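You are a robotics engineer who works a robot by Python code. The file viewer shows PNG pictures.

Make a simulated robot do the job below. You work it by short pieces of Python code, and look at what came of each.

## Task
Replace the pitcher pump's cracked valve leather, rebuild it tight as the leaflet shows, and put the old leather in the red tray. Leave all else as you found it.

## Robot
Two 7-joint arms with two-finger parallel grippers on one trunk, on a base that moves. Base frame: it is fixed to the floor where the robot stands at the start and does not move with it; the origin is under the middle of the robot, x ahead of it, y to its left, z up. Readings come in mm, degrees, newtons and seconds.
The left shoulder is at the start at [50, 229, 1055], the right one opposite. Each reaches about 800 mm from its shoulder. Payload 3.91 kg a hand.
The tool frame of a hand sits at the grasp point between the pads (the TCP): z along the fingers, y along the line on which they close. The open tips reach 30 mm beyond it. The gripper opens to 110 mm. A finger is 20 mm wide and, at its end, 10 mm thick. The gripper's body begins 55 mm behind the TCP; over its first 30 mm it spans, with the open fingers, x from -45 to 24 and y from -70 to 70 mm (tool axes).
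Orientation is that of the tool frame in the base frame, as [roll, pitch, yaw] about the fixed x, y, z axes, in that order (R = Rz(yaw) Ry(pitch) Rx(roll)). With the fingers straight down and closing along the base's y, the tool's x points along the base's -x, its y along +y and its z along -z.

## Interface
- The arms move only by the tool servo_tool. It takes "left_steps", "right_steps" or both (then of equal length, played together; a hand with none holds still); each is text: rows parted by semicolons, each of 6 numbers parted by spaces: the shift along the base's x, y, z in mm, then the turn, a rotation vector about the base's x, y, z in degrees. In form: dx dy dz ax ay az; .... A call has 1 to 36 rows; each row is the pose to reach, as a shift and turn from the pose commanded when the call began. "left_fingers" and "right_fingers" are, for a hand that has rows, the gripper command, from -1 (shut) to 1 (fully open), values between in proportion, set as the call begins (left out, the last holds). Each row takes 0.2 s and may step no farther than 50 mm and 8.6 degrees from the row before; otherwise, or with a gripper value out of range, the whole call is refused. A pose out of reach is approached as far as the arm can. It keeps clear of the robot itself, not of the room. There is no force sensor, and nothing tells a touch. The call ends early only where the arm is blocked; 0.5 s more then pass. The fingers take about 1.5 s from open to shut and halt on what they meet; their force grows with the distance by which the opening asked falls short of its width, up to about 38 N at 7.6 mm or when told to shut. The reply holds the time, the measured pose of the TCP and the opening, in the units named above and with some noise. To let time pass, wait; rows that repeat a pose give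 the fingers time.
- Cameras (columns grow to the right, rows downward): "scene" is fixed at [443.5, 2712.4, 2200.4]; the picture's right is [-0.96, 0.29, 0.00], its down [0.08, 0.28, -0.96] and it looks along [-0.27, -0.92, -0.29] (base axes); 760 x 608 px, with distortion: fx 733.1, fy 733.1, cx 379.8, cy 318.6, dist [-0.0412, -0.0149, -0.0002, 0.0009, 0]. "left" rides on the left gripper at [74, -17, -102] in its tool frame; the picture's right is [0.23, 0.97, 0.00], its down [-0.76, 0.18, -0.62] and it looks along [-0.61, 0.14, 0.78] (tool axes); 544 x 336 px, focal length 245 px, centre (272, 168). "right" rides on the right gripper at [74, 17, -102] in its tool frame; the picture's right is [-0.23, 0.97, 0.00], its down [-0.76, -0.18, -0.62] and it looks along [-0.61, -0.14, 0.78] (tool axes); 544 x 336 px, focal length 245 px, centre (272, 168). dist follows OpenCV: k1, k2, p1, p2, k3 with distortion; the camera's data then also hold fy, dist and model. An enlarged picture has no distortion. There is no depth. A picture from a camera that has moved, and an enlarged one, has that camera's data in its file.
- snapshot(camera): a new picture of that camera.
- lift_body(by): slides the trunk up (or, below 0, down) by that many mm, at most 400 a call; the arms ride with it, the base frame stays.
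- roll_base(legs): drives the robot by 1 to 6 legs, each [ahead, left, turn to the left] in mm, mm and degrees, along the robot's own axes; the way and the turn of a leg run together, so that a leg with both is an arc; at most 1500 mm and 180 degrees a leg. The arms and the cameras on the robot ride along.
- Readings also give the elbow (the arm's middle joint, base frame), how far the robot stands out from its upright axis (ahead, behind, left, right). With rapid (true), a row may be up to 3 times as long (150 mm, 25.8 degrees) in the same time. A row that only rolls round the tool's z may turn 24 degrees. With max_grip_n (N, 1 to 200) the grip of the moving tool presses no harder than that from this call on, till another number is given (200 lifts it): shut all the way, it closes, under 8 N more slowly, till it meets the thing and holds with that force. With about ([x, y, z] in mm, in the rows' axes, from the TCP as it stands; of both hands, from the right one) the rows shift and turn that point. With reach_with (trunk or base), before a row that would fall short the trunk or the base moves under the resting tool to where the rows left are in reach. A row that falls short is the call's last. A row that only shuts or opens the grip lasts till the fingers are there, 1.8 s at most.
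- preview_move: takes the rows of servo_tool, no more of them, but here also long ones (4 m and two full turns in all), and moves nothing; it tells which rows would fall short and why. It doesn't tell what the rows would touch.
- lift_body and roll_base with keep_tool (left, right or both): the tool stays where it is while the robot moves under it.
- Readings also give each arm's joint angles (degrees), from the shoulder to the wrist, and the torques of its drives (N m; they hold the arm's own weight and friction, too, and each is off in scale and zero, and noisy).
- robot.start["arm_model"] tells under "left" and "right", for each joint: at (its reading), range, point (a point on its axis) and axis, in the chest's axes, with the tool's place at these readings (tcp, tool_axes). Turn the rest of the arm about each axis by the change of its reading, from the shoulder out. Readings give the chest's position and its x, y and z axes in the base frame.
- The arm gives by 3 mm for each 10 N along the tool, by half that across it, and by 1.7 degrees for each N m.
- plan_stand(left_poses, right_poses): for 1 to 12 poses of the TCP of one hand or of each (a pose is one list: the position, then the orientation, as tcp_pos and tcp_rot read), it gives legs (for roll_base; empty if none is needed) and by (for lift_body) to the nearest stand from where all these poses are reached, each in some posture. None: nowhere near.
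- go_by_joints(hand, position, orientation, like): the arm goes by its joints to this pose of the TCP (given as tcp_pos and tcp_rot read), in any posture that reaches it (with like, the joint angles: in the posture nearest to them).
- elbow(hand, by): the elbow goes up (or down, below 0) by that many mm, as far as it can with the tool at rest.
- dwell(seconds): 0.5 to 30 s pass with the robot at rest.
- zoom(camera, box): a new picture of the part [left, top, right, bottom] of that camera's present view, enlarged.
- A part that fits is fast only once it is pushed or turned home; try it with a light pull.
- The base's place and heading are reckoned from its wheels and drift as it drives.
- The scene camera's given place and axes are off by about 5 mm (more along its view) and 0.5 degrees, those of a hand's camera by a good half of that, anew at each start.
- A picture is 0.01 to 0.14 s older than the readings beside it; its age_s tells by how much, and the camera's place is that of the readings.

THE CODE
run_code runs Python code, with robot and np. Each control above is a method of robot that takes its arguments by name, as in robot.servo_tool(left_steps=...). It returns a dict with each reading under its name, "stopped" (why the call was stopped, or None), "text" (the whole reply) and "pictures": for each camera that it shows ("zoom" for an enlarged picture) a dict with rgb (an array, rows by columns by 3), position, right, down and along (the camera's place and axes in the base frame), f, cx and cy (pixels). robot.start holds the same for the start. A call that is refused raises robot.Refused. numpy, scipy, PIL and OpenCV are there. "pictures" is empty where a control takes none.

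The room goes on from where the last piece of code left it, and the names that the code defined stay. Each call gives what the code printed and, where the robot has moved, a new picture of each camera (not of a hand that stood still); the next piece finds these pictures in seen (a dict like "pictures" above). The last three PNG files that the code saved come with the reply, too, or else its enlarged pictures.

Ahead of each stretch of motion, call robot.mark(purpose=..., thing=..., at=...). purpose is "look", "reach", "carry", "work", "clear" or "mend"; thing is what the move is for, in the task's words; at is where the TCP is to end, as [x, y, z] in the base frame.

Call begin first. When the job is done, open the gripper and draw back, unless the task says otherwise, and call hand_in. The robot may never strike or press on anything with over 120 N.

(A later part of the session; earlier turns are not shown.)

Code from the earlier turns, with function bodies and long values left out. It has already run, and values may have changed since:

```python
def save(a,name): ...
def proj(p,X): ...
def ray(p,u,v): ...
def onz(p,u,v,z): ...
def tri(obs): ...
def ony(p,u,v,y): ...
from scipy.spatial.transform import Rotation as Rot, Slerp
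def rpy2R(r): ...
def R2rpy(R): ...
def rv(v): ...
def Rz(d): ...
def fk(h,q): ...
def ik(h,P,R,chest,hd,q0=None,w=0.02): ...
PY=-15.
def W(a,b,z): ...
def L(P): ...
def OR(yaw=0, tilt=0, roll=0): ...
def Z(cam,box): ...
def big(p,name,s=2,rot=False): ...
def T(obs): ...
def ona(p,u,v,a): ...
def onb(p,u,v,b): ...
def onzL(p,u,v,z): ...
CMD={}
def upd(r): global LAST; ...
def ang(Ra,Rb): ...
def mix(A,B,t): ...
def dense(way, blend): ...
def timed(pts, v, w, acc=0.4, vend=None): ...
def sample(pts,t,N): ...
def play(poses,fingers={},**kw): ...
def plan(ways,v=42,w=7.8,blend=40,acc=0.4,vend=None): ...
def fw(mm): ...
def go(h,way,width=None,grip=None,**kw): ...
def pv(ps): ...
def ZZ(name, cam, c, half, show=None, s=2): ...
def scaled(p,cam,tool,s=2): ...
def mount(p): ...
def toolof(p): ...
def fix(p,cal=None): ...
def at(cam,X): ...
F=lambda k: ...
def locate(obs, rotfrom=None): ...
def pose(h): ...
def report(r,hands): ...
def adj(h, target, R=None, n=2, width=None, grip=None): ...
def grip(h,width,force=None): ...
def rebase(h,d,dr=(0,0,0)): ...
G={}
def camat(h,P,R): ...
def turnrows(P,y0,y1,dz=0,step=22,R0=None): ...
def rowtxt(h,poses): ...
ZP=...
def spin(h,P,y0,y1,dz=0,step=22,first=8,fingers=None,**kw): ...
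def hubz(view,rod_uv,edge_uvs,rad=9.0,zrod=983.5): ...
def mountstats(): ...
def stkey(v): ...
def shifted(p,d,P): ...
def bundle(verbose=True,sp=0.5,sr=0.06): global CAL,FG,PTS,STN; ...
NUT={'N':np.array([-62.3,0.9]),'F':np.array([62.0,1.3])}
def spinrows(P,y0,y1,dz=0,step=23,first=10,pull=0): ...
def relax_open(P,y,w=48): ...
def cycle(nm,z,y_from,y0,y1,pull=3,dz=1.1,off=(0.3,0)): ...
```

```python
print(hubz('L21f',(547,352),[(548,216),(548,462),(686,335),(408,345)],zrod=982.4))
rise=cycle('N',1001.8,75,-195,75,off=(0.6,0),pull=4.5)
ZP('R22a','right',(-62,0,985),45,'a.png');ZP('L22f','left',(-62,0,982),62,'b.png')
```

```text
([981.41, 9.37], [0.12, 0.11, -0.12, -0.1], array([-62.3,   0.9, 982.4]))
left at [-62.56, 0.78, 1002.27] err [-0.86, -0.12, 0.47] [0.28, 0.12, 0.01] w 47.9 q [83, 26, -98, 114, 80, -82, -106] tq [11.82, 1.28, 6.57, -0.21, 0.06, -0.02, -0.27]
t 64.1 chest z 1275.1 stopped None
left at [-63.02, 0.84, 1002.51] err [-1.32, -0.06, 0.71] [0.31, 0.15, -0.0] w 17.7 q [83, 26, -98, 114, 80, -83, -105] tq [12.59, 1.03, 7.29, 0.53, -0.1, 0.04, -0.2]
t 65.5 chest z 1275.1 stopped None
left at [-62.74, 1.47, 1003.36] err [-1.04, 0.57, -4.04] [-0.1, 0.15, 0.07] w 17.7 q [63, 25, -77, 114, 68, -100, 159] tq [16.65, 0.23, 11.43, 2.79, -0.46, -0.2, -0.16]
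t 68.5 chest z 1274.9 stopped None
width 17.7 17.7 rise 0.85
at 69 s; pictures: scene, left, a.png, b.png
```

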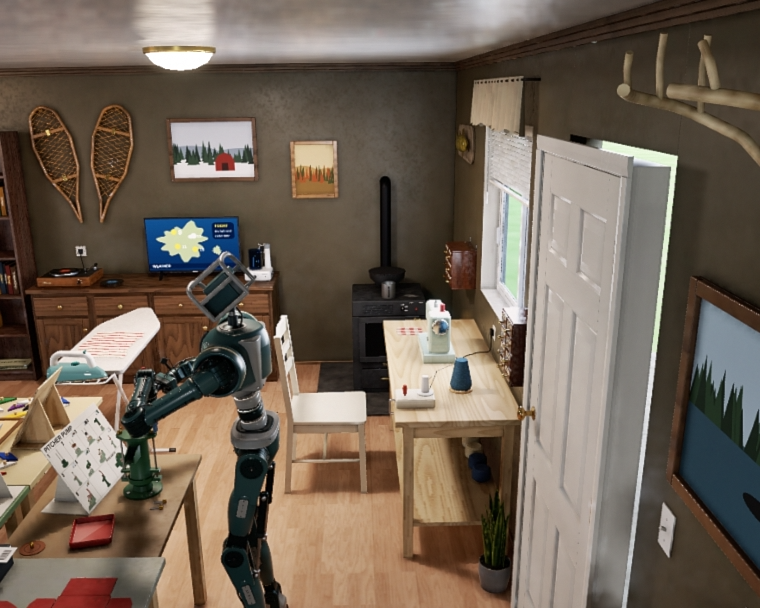

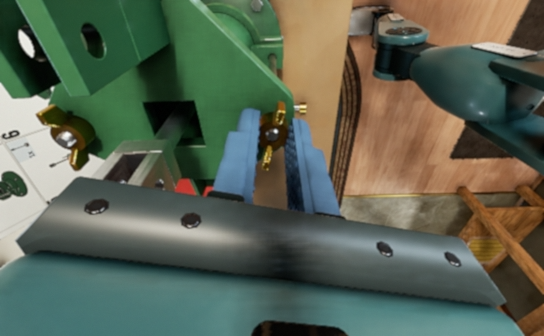

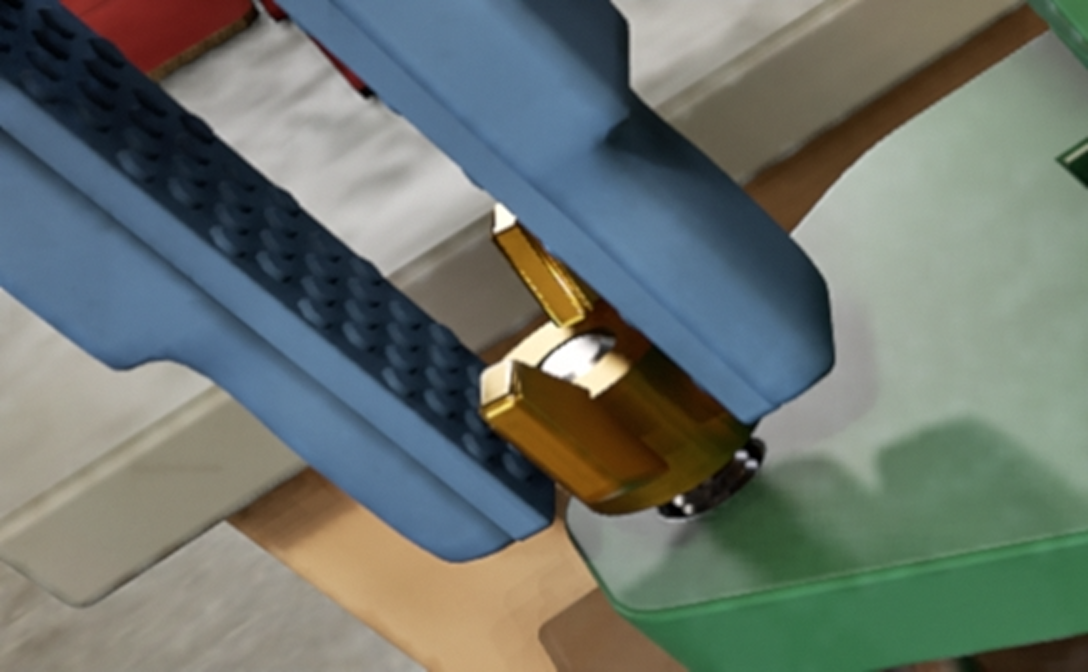

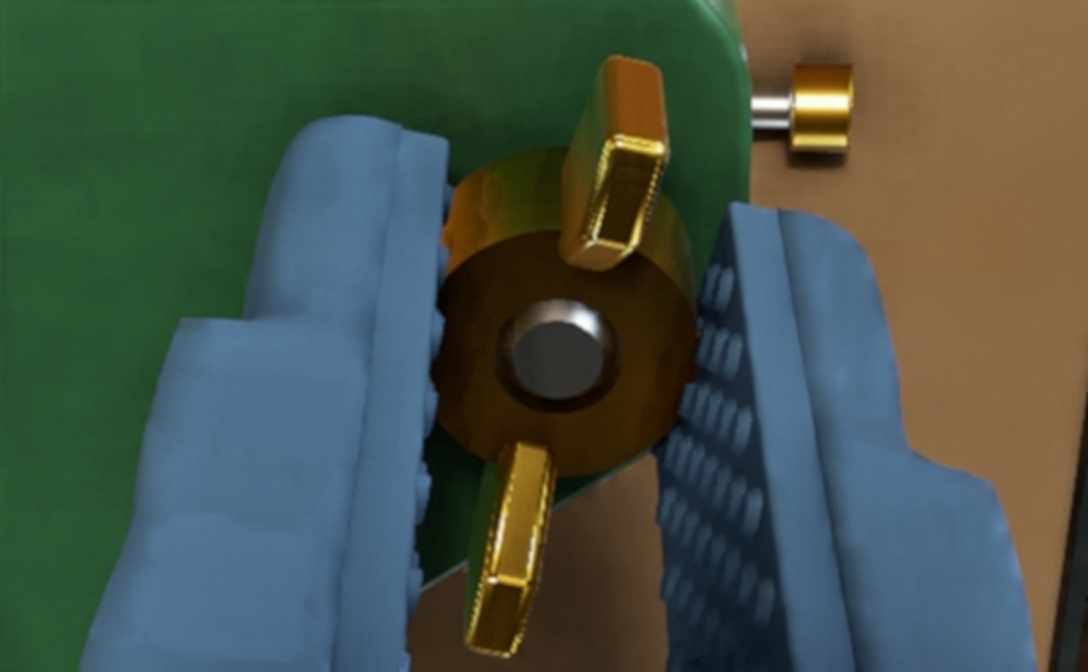

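```python
print(hubz('L22f',(557,360),[(550,231),(570,478),(697,355),(440,300)],zrod=982.4))
phi=1245;zc=1002.6
def report(r,hands):
    for h in hands:
        P,R=pose(h);dP=Rz(PY).T@(P-CMD[h][0]);dR=Rz(PY).T@np.degrees(Rot.from_matrix(R@CMD[h][1].T).as_rotvec())
        print(h,'at',np.round(L(P),2).tolist(),'err',np.round(dP,2).tolist(),np.round(dR,2).tolist(),'w',r[h+'_width'],'q',np.round(r[h+'_joint angles']).astype(int).tolist(),'tq',r[h+'_joint torques'],'t',r['time_s'],'cz',r['chest position'][2])
for i in range(2):
    rise=cycle('N',zc,75,-195,75,off=(0.6,0),pull=4.3,dz=0.95);phi+=270;zc+=0.95
    if rise>2.6: break
print(phi)
ZP('R23a','right',(-62,0,985),45,'a.png');ZP('L23f','left',(-62,0,984),62,'b.png')
```

```text
([982.56, 9.34], [0.31, 0.1, -0.02, -0.4], array([-62.8,   1.5, 982.4]))
left at [-61.95, 0.6, 1002.9] err [-0.25, -0.3, 0.3] [0.3, -0.01, 0.01] w 47.7 q [83, 25, -98, 114, 80, -82, -105] tq [11.2, 1.21, 6.62, 0.5, 0.0, -0.08, -0.18] t 72.0 cz 1274.1
left at [-61.87, 0.89, 1003.47] err [-0.17, -0.01, 0.87] [0.21, 0.05, 0.02] w 38.5 q [83, 26, -98, 114, 80, -82, -106] tq [10.72, 1.17, 5.79, -0.32, -0.26, 0.16, -0.26] t 73.4 cz 1274.2
left at [-63.11, 0.74, 1007.5] err [-1.41, -0.16, -0.35] [-0.08, 0.1, 0.27] w 38.5 q [64, 25, -77, 114, 68, -100, 160] tq [10.91, 0.87, 5.77, 1.12, -0.15, -0.13, -0.23] t 76.5 cz 1277.7
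width 38.5 38.5 rise 4.02
1515
at 76 s; pictures: scene, left, a.png, b.png
```

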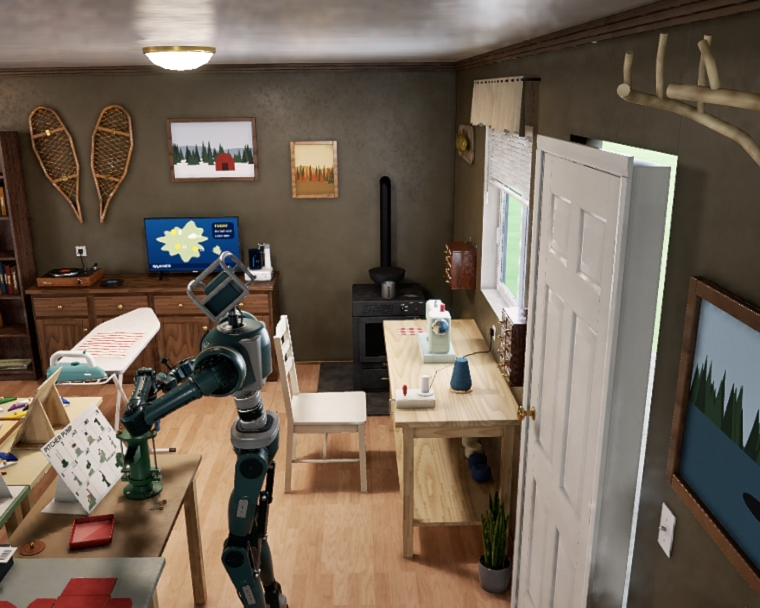

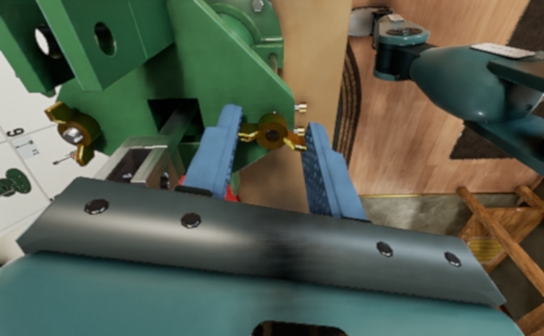

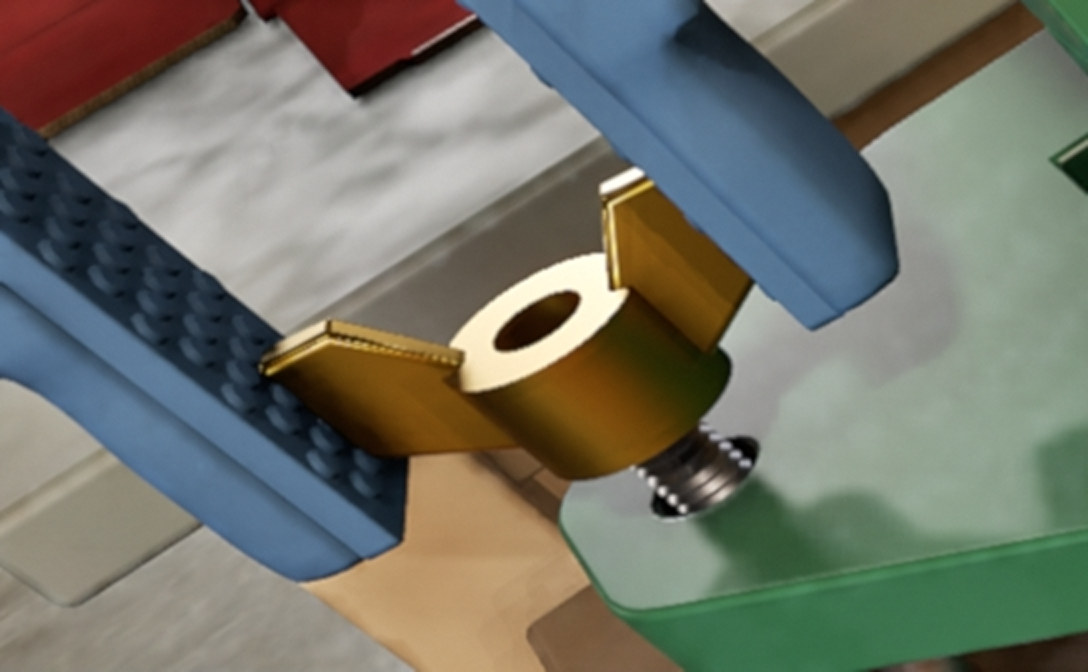

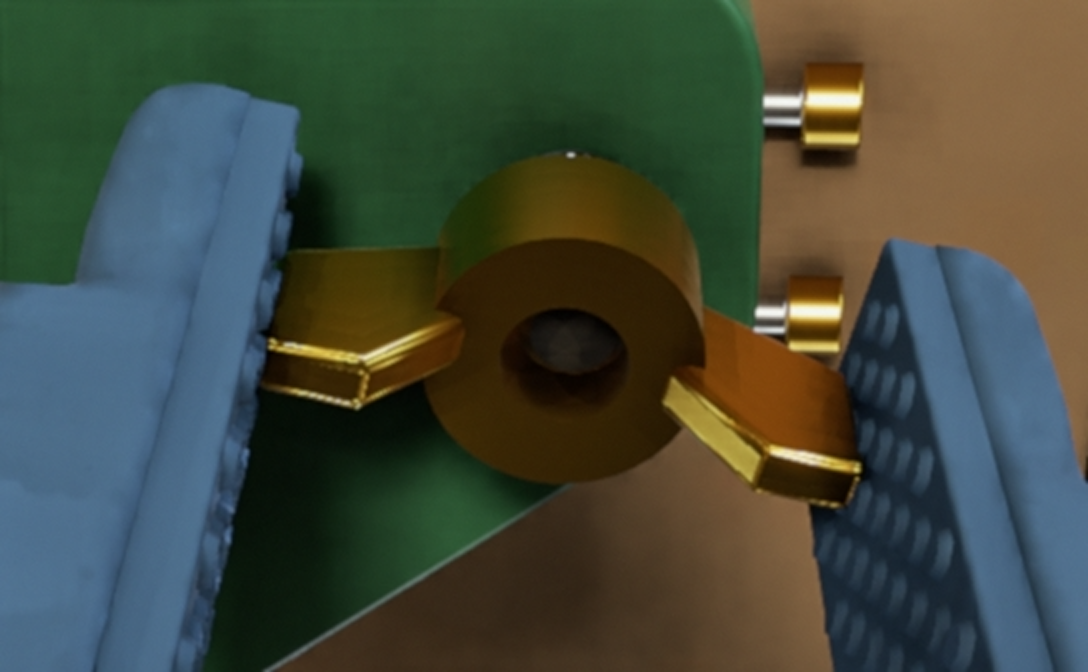

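```python
G['nutN']=pose('left')
DN=np.array([-122,195,753.6]);YDN=-40
robot.mark(purpose='carry',thing='wing nut',at=W(*DN).round(0).tolist())
P0=CMD['left'][0]
lift=[(P0+[0,0,z],OR(75,0)) for z in (3,9,18)]
save_cmd=CMD['left'];CMD['left']=lift[-1]
rest=plan({'left':[(P0+[0,0,36],OR(70,0)),(W(-100,150,1020),OR(20,0)),(W(-122,195,800),OR(YDN,0)),(W(*DN),OR(YDN,0))]},blend=[12,70,30],vend=0.08)['left']
CMD['left']=save_cmd
ps={'left':lift+rest};pv(ps)
r=play(ps)
ZZ('L24f','left',(272,135),62,'b.png');ZZ('S24','scene',(158,518),20,'a.png',s=1)
```

```text
25 rows; every row is in reach
left at [-124.11, 194.12, 754.17] err [-2.11, -0.88, 0.57] [0.08, 0.15, -0.12] w 38.5 q [43, 51, -99, 102, 46, -56, 27] tq [7.09, 5.5, 4.22, 2.41, -0.01, -0.02, -0.23] t 81.8 cz 1278.0
at 82 s; pictures: scene, left, b.png, a.png
```

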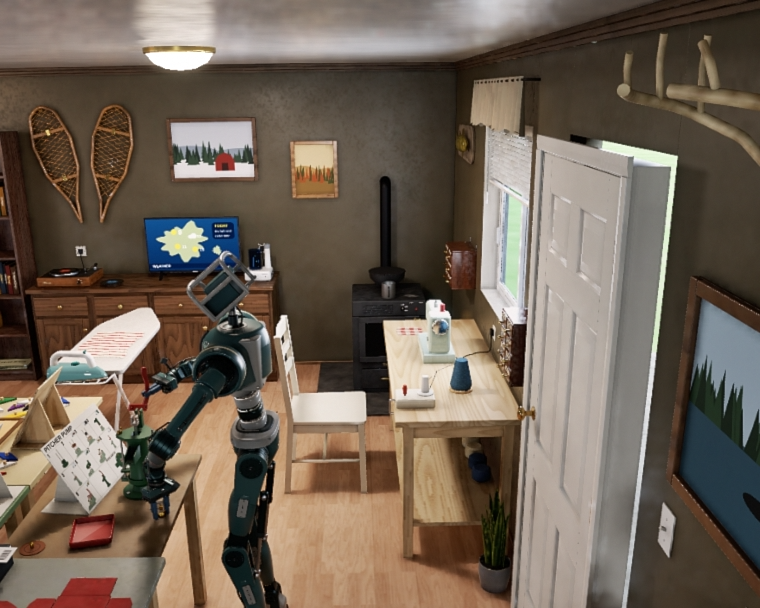

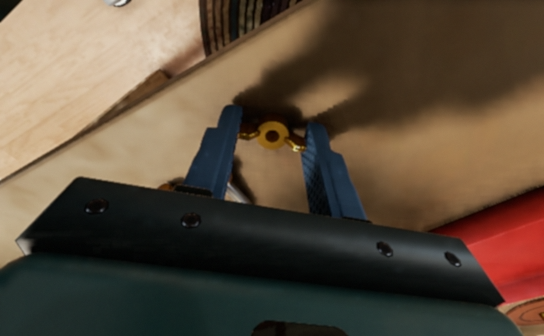

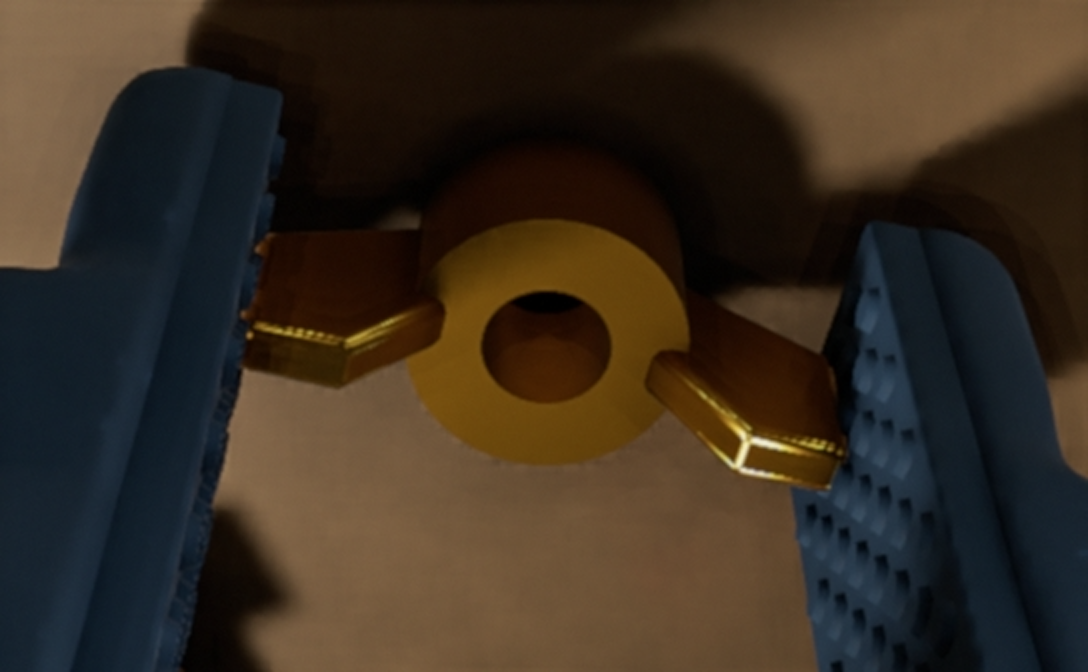

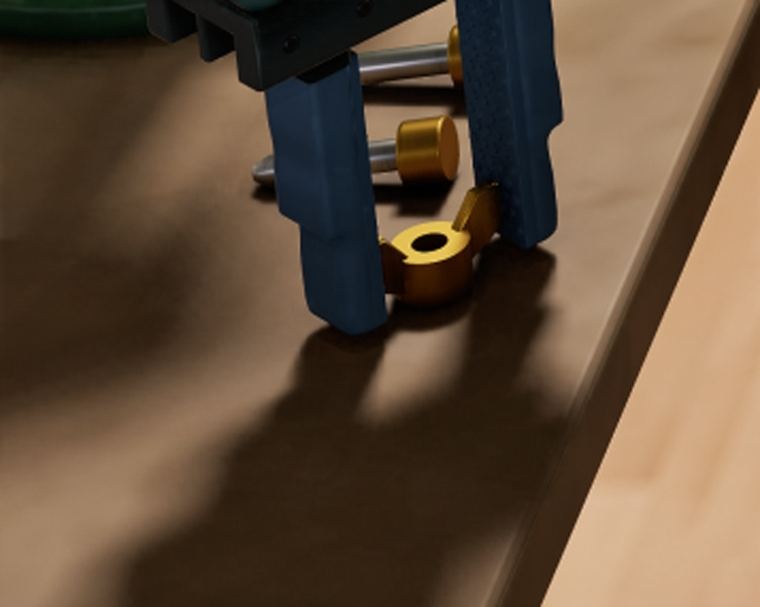

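```python
G['nutN_down']=pose('left')
robot.mark(purpose='clear',thing='wing nut',at=W(*DN).round(0).tolist())
r=grip('left',48)
ZZ('L25f','left',(272,135),62,'c.png')
robot.mark(purpose='reach',thing='wing nut',at=W(*NUT['F'],999).round(0).tolist())
ps=plan({'left':[(W(-122,195,800),OR(-45,0)),(W(-70,175,1040),OR(-105,0)),(W(55,55,1075),OR(-160,0)),(W(*NUT['F'],1040),OR(-180,0)),(W(62.4,1.3,999),OR(-180,0))]},blend=[25,70,30,15],vend=0.12)
pv(ps);r=play(ps)
ZP('R26a','right',(62,0,985),45,'a.png');ZP('L26f','left',(62,0,980),62,'b.png')
```

```text
left at [-124.11, 194.12, 754.27] err [-2.11, -0.88, 0.67] [0.08, 0.15, -0.12] w 47.5 q [43, 51, -99, 102, 46, -56, 27] tq [7.29, 5.52, 4.15, 2.57, 0.06, -0.06, -0.2] t 82.4 cz 1278.0
24 rows; every row is in reach
left at [60.29, 0.26, 999.06] err [-2.11, -1.04, 0.06] [0.38, 0.13, -0.05] w 47.5 q [80, 19, -93, 85, 81, -84, -114] tq [14.78, 1.69, 6.84, 0.46, 0.03, -0.06, -0.18] t 87.7 cz 1279.6
at 88 s; pictures: scene, left, c.png, a.png, b.png
```

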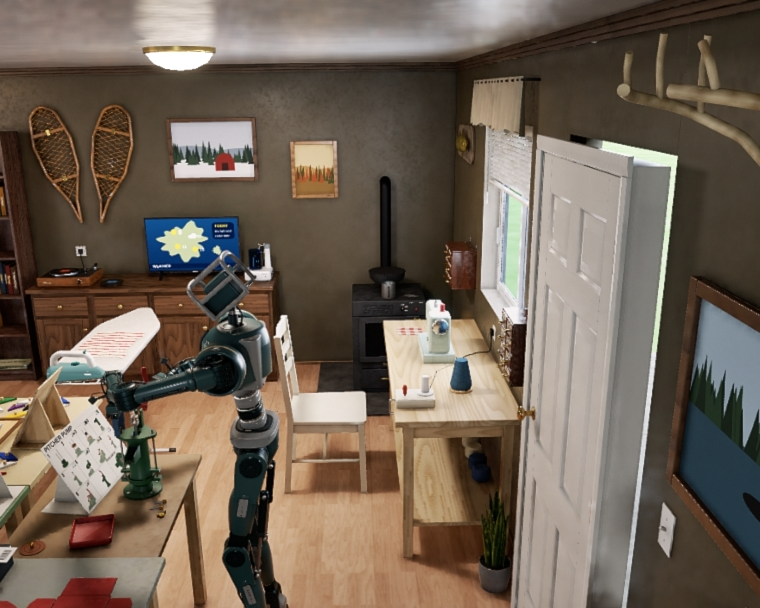

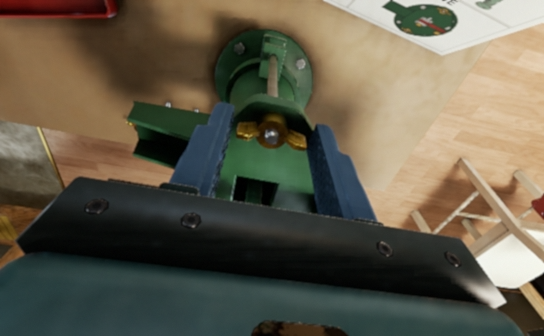

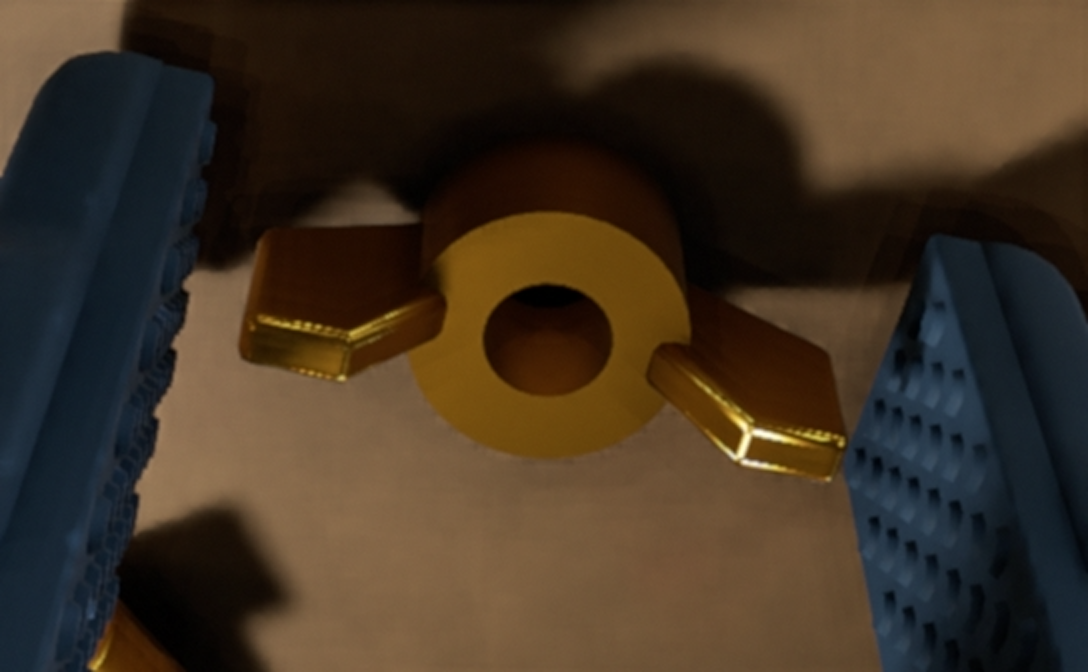

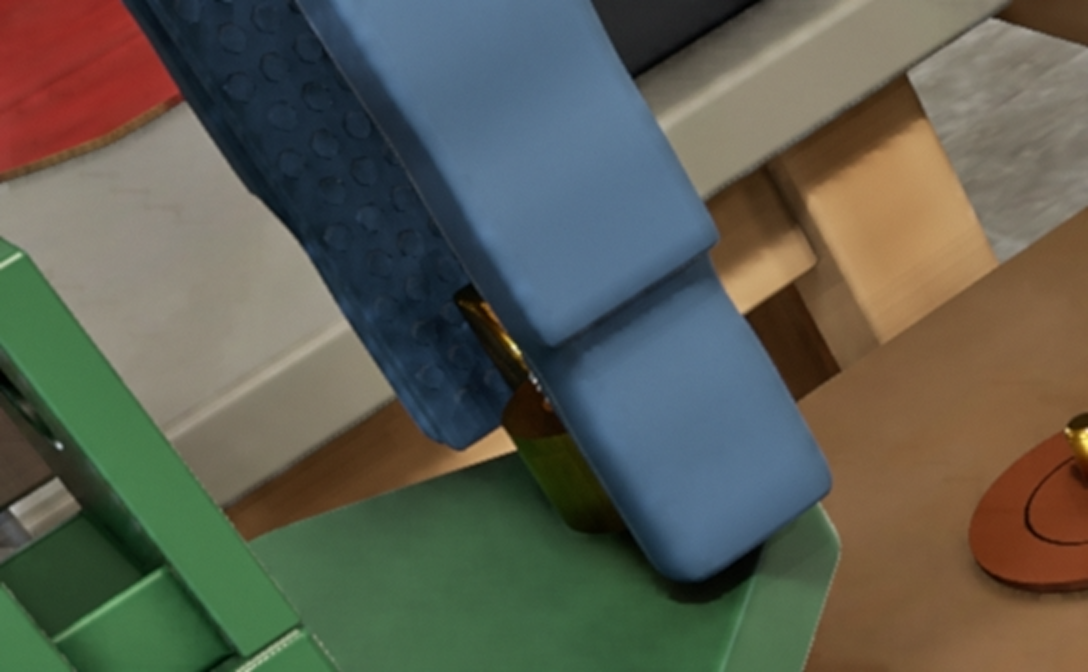

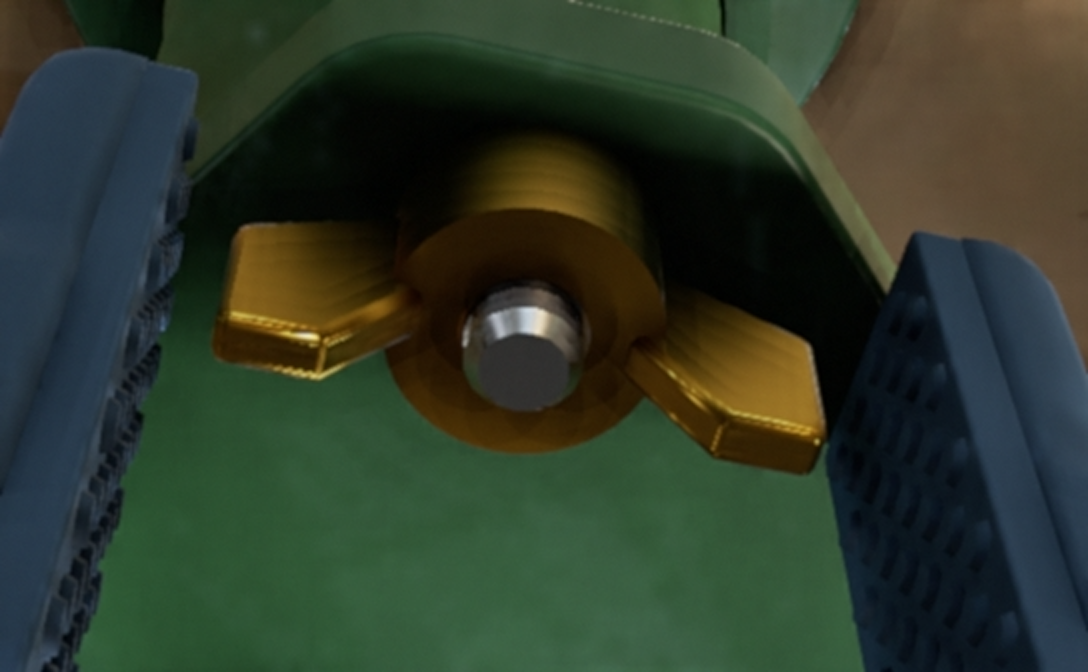

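```python
print(onzL(F('L26f'),525,371,982.4),'nut on table',onzL(F('L25f'),548,339,732.5))
rebase('left',(-1.1,-0.3,0.5))
robot.mark(purpose='work',thing='wing nut',at=W(*NUT['F'],999).round(0).tolist())
PF=W(62.3,1.4,999)
r=play({'left':[(PF,OR(-180,0))]*2},{'left':-1})
rows=[(PF,OR(y,0)) for y in (-176,-170,-162)]+spinrows(PF,-162,92,dz=0.9,first=12)
r=play({'left':rows})
ZP('R27a','right',(62,0,985),45,'a.png');ZP('L27f','left',(62,0,980),62,'b.png')
```

```text
[ 60.5   0.8 982.4] nut on table [-124.2  194.1  732.5]
left at [61.66, 1.43, 999.63] err [-0.64, 0.03, 0.63] [0.21, 0.07, -0.04] w 39.2 q [80, 19, -92, 85, 81, -84, -114] tq [14.47, 1.33, 6.9, -0.01, 0.1, 0.19, -0.3] t 88.5 cz 1279.6
left at [60.96, 1.39, 998.92] err [-1.34, -0.01, -0.98] [-0.06, -0.03, 0.07] w 39.2 q [69, 19, -76, 85, 69, -95, 156] tq [15.14, 1.67, 6.73, 0.26, -0.56, 0.0, -0.16] t 92.2 cz 1275.5
at 92 s; pictures: scene, left, a.png, b.png
```

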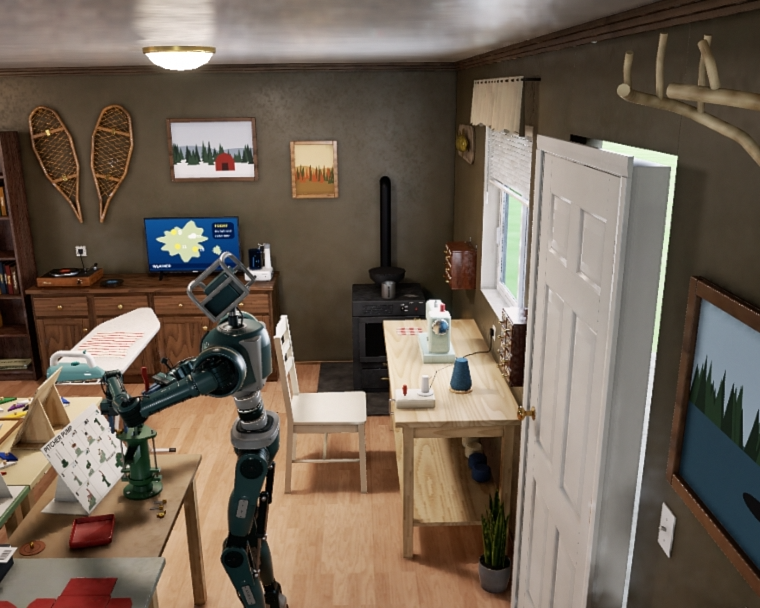

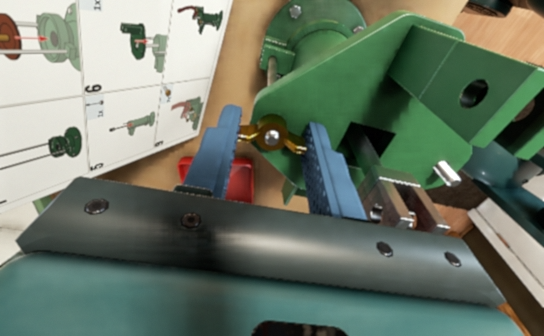

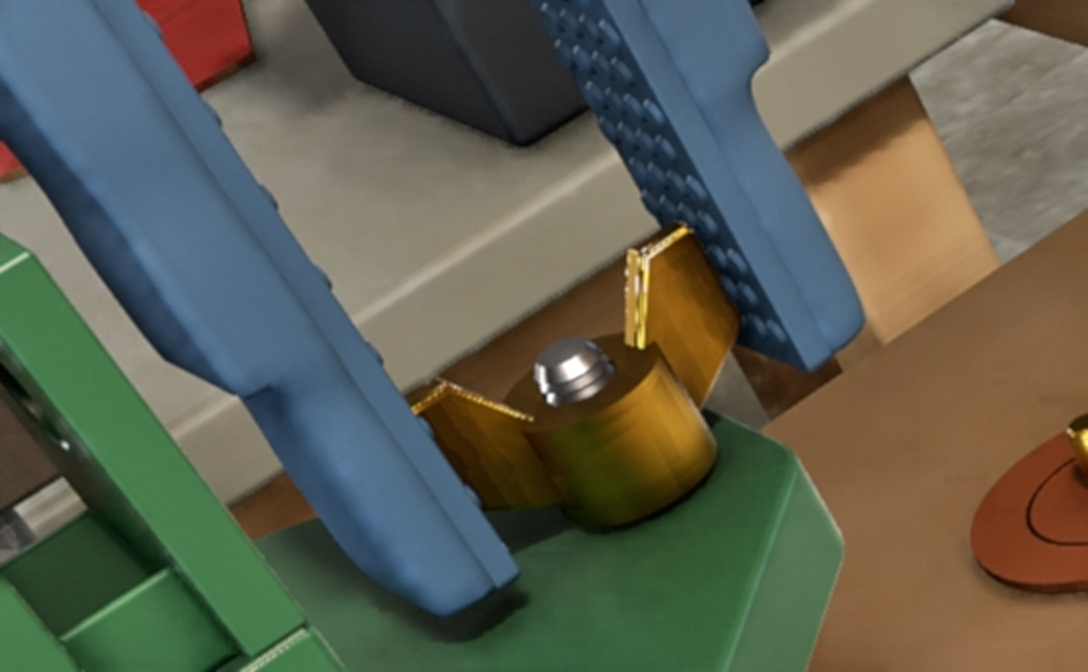

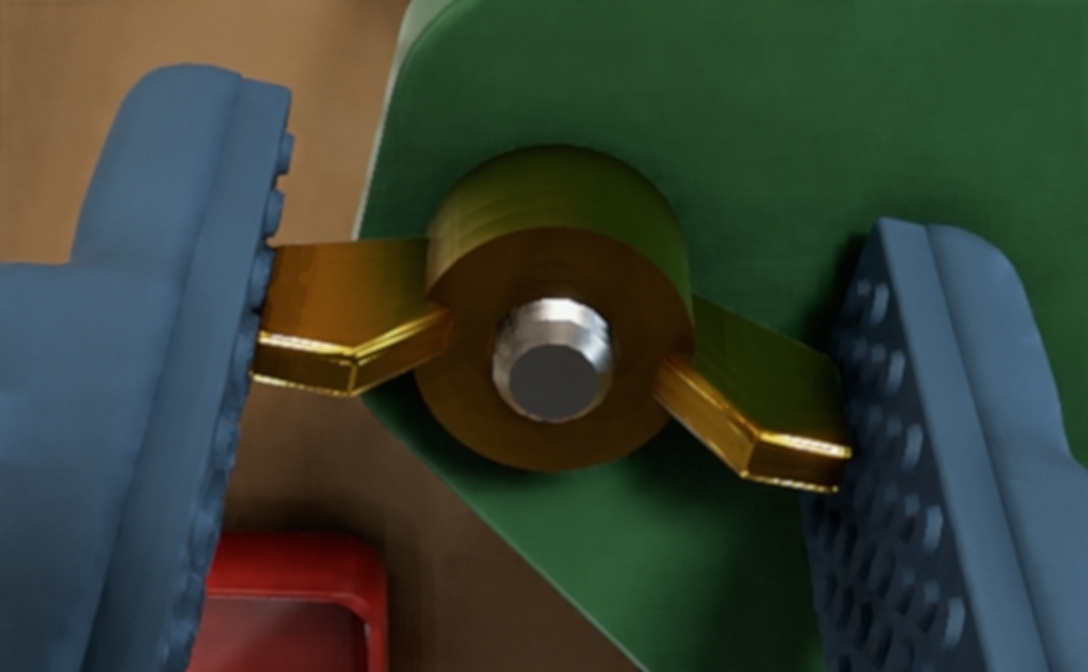

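```python
NUT['F']=np.array([61.6,1.2])
cycle('F',999.8,92,-193,102,pull=0,dz=1.0,off=(0.3,0))
ZP('L28f','left',(62,0,980),62,'c.png')
cycle('F',1000.8,102,-230,102,pull=0,dz=1.1,off=(0.3,0))
ZP('R29a','right',(62,0,985),45,'a.png');ZP('L29f','left',(62,0,980),62,'b.png')
```

```text
left at [63.28, 0.66, 998.93] err [1.38, -0.54, -0.87] [0.27, 0.1, -0.29] w 47.9 q [81, 19, -93, 85, 82, -84, -127] tq [14.35, 1.23, 6.74, 0.06, 0.0, -0.05, -0.21] t 95.8 cz 1275.4
left at [63.06, 0.69, 998.83] err [1.16, -0.51, -0.97] [0.26, 0.1, -0.3] w 17.2 q [81, 19, -93, 85, 82, -84, -127] tq [14.15, 1.48, 6.53, 0.21, 0.12, -0.06, -0.22] t 96.8 cz 1275.4
left at [61.07, 1.87, 1000.2] err [-0.83, 0.67, -0.6] [-0.22, 0.11, -0.12] w 16.5 q [68, 18, -75, 85, 69, -95, 165] tq [13.96, 2.52, 6.84, 0.79, -0.51, -0.08, -0.2] t 100.0 cz 1277.1
width 17.2 16.5 rise 1.37
left at [61.61, 1.52, 998.31] err [-0.29, 0.32, -2.49] [0.08, -0.15, -0.22] w 48.0 q [82, 20, -95, 85, 83, -82, -164] tq [14.22, 0.85, 6.76, 0.13, 0.06, -0.09, -0.26] t 104.3 cz 1276.1
left at [61.47, -0.42, 999.89] err [-0.43, -1.62, -0.91] [0.08, 0.02, -0.07] w 17.6 q [82, 19, -95, 85, 83, -82, -164] tq [15.24, 2.67, 7.45, -0.32, -0.07, -0.41, -0.3] t 105.0 cz 1276.0
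left at [60.1, 1.27, 1000.04] err [-1.8, 0.07, -1.86] [-0.14, 0.18, -0.12] w 16.5 q [69, 19, -76, 85, 70, -95, 165] tq [15.76, 0.89, 8.2, 0.73, -0.69, 0.33, -0.17] t 108.6 cz 1275.6
width 17.6 16.5 rise 0.15
at 109 s; pictures: scene, left, c.png, a.png, b.png
```

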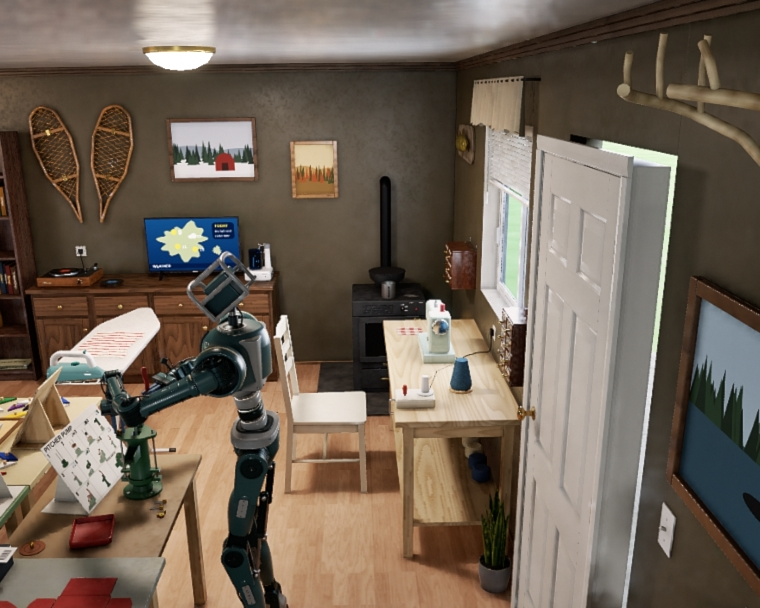

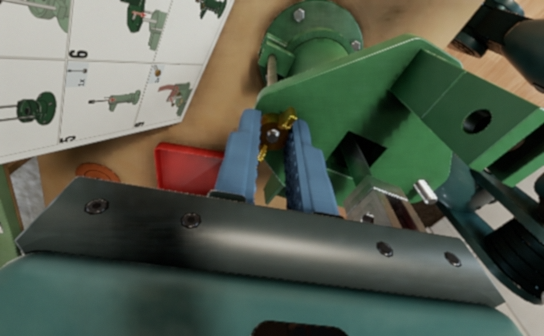

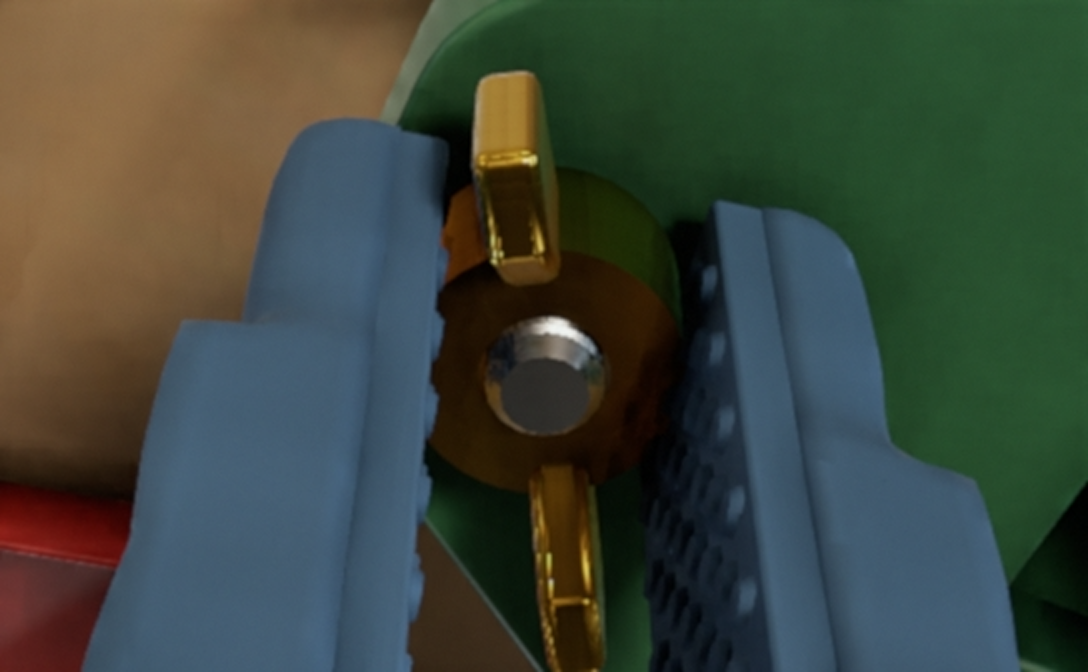

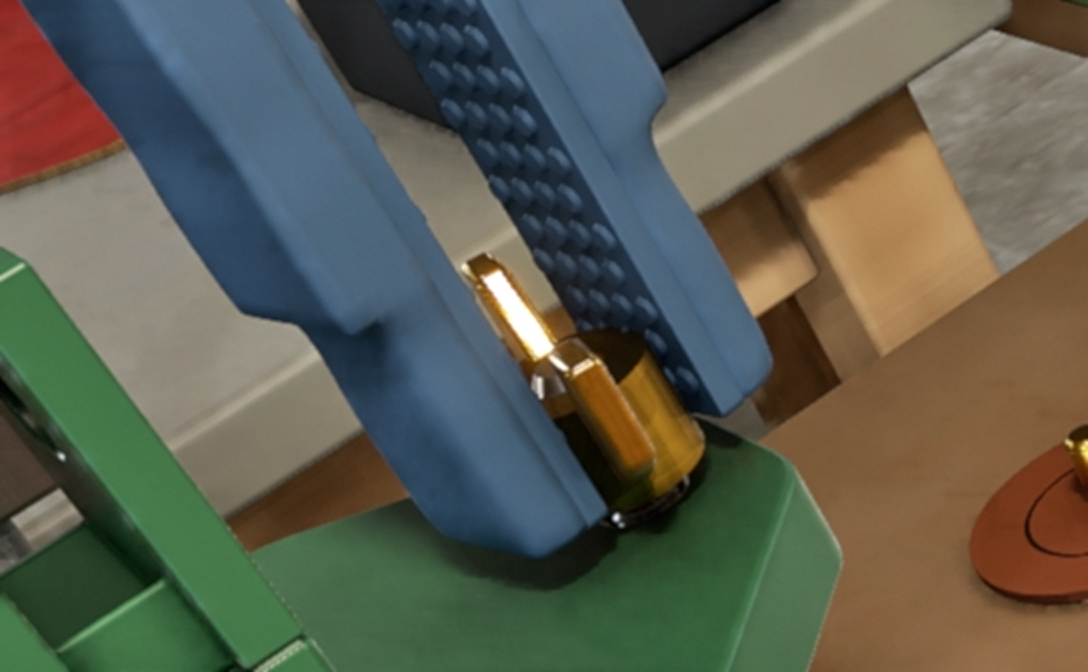

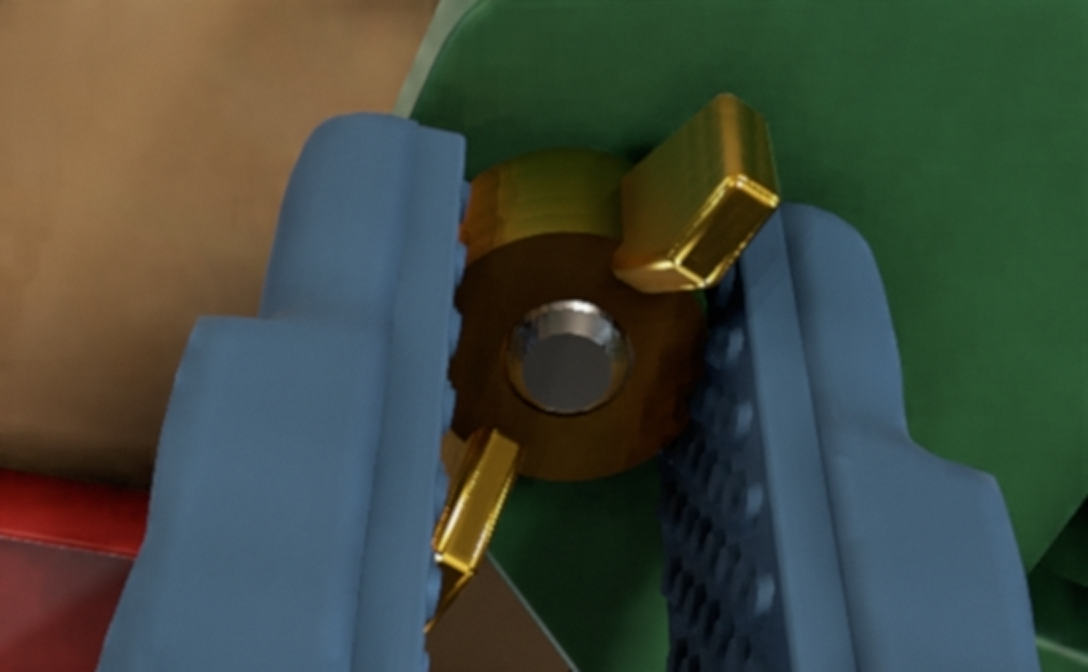

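```python
p=F('L29f');a=onzL(p,755,195,989);b=onzL(p,455,567,989);d=a-b;print('wing angle',np.degrees(np.arctan2(-d[0],d[1]))%180)
cycle('F',1001.8,102,-190.5,102,pull=0,dz=1.0,off=(0.6,0))
ZP('L30f','left',(62,0,982),62,'c.png')
rise=cycle('F',1002.8,102,-189,102,pull=4.3,dz=1.0,off=(0.6,0))
ZP('R31a','right',(62,0,985),45,'a.png');ZP('L31f','left',(62,0,984),62,'b.png')
```

```text
wing angle 171.06681551780702
left at [62.58, -0.67, 1001.62] err [0.38, -1.87, -0.18] [0.03, 0.01, -0.41] w 47.7 q [82, 20, -94, 85, 83, -83, -125] tq [14.62, 1.67, 7.16, 0.41, -0.07, 0.08, -0.25] t 112.5 cz 1275.1
left at [62.08, 1.62, 999.43] err [-0.12, 0.42, -2.37] [0.12, 0.1, -0.13] w 39.1 q [82, 20, -94, 85, 83, -83, -124] tq [13.32, 0.67, 6.23, 0.48, 0.53, -0.24, -0.32] t 113.4 cz 1275.1
left at [61.4, -0.59, 1002.21] err [-0.8, -1.79, -0.59] [-0.15, -0.01, -0.47] w 39.1 q [69, 18, -76, 85, 69, -95, 165] tq [13.9, 2.91, 6.45, 0.7, -0.42, -0.52, -0.19] t 116.7 cz 1275.2
width 39.1 39.1 rise 2.79
left at [62.51, 0.27, 1002.33] err [0.31, -0.93, -0.47] [0.24, 0.04, -0.16] w 47.6 q [81, 19, -93, 85, 82, -84, -123] tq [14.49, 1.13, 6.92, 0.32, 0.12, -0.14, -0.23] t 120.4 cz 1277.4
left at [62.92, 0.27, 1002.44] err [0.72, -0.93, -0.36] [0.26, 0.05, -0.21] w 16.6 q [81, 19, -93, 85, 82, -84, -123] tq [14.27, 0.94, 6.73, 0.24, 0.13, 0.08, -0.21] t 121.3 cz 1277.4
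left at [61.39, 1.08, 1008.13] err [-0.81, -0.12, 0.03] [-0.15, 0.02, -0.07] w 16.6 q [70, 19, -77, 86, 71, -95, 166] tq [14.52, 2.11, 6.76, 0.9, -0.56, -0.2, -0.24] t 124.5 cz 1275.4
width 16.6 16.6 rise 5.68
at 125 s; pictures: scene, left, c.png, a.png, b.png
```

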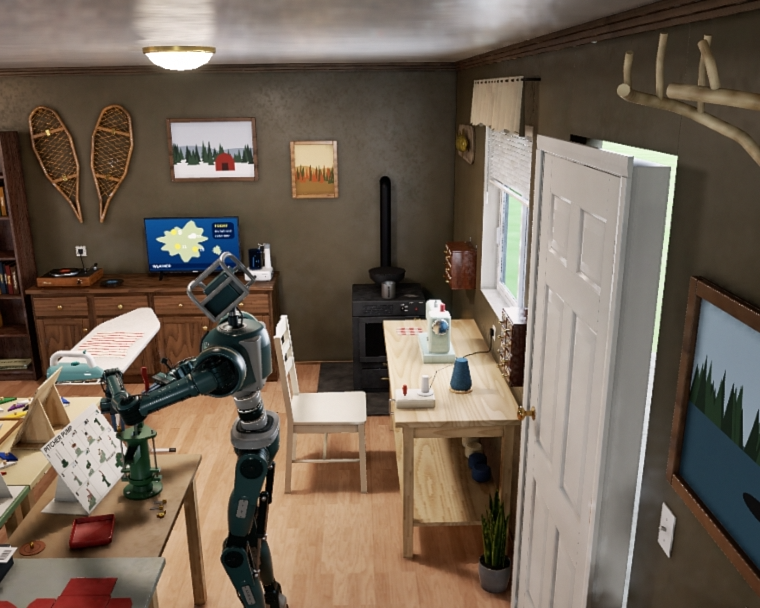

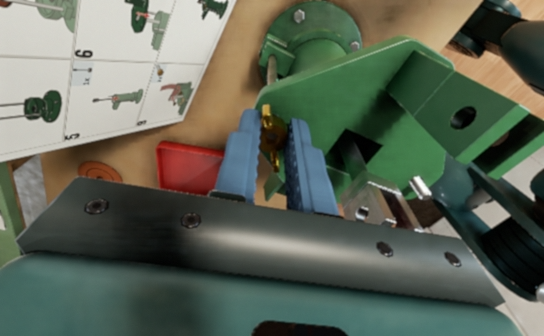

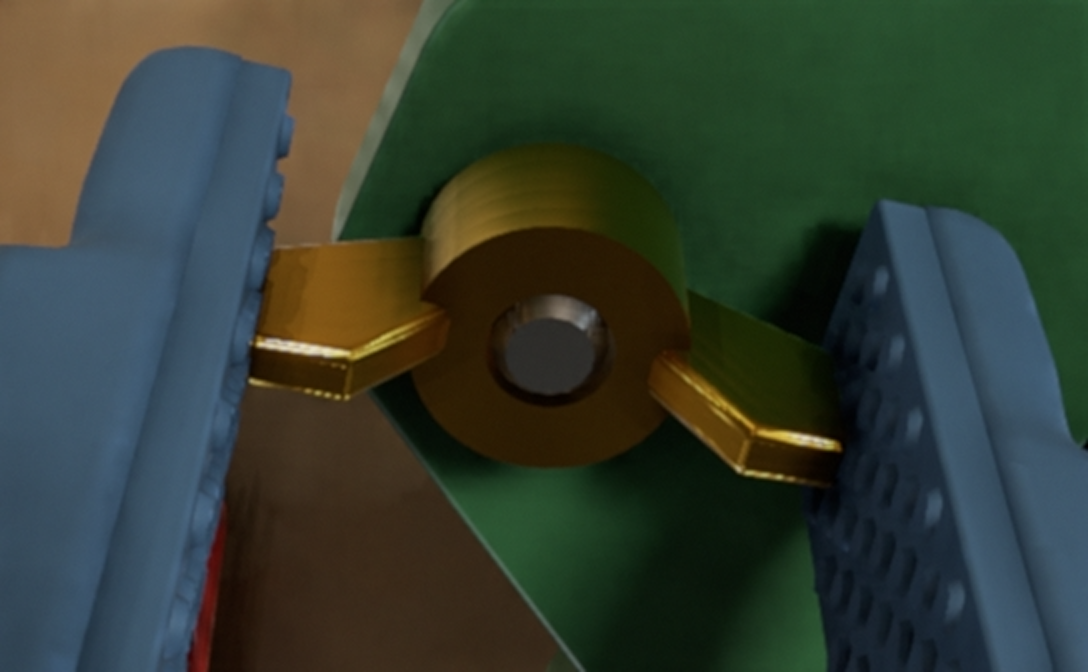

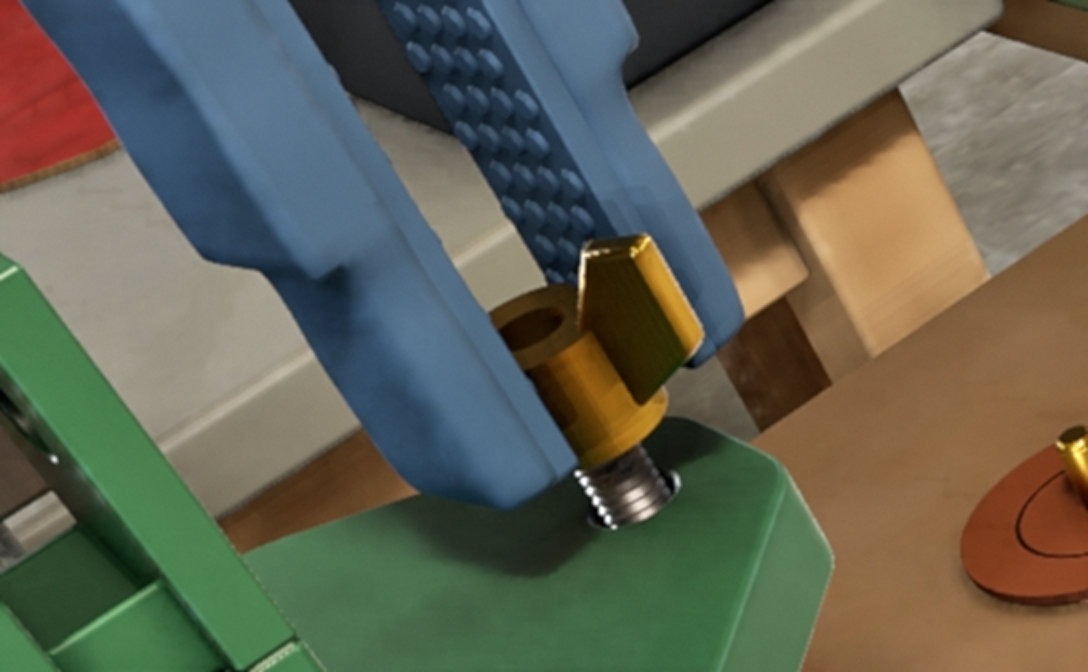

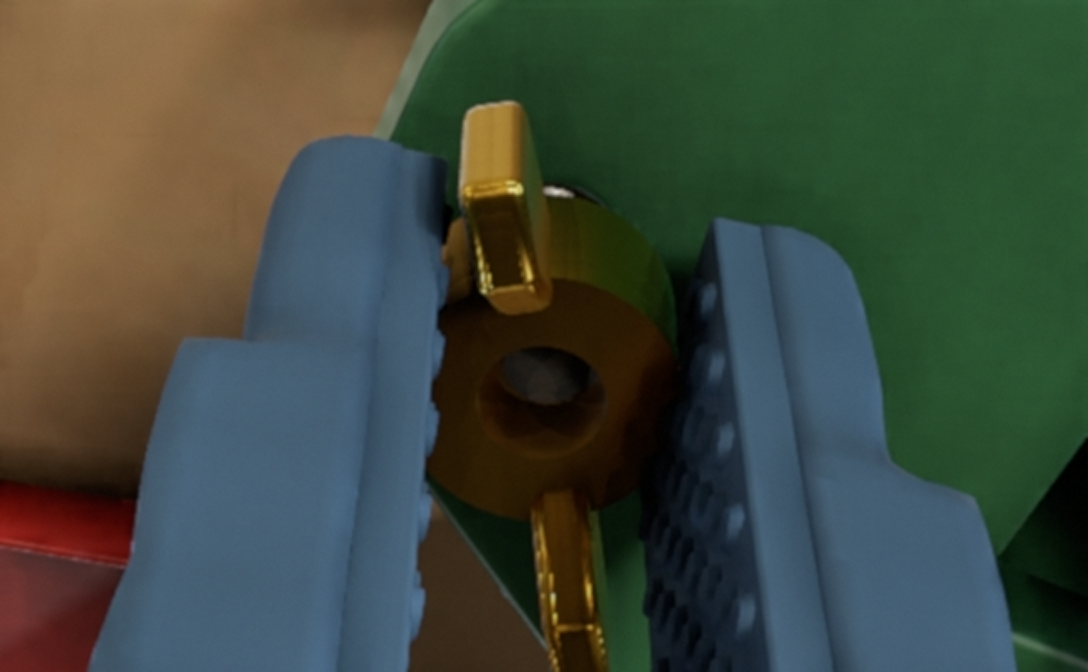

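```python
G['nutF']=pose('left')
DF=np.array([-62,200,752.2]);YDF=0
robot.mark(purpose='carry',thing='wing nut',at=W(*DF).round(0).tolist())
def chain(h,pre,way,**kw):
    sv=CMD[h];CMD[h]=pre[-1]
    try: rest=plan({h:way},**kw)[h]
    finally: CMD[h]=sv
    return {h:pre+rest}
P0=CMD['left'][0]
ps=chain('left',[(P0+[0,0,z],OR(102,0)) for z in (3,9,18)],[(P0+[0,0,38],OR(98,0)),(W(55,80,1050),OR(78,0)),(W(-55,200,1000),OR(40,0)),(W(-62,200,800),OR(YDF,0)),(W(*DF),OR(YDF,0))],blend=[12,40,60,30],vend=0.08)
pv(ps);r=play(ps)
ZZ('L32f','left',(272,135),62,'b.png');ZZ('S32','scene',(146,518),20,'a.png',s=1)
```

```text
24 rows; every row is in reach
left at [-61.86, 200.75, 752.46] err [0.14, 0.75, 0.26] [0.05, -0.04, -0.0] w 16.6 q [45, 47, -93, 91, 54, -57, 56] tq [8.53, 4.44, 4.8, 1.56, 0.14, 0.02, -0.28] t 129.7 cz 1275.2
at 130 s; pictures: scene, left, b.png, a.png
```

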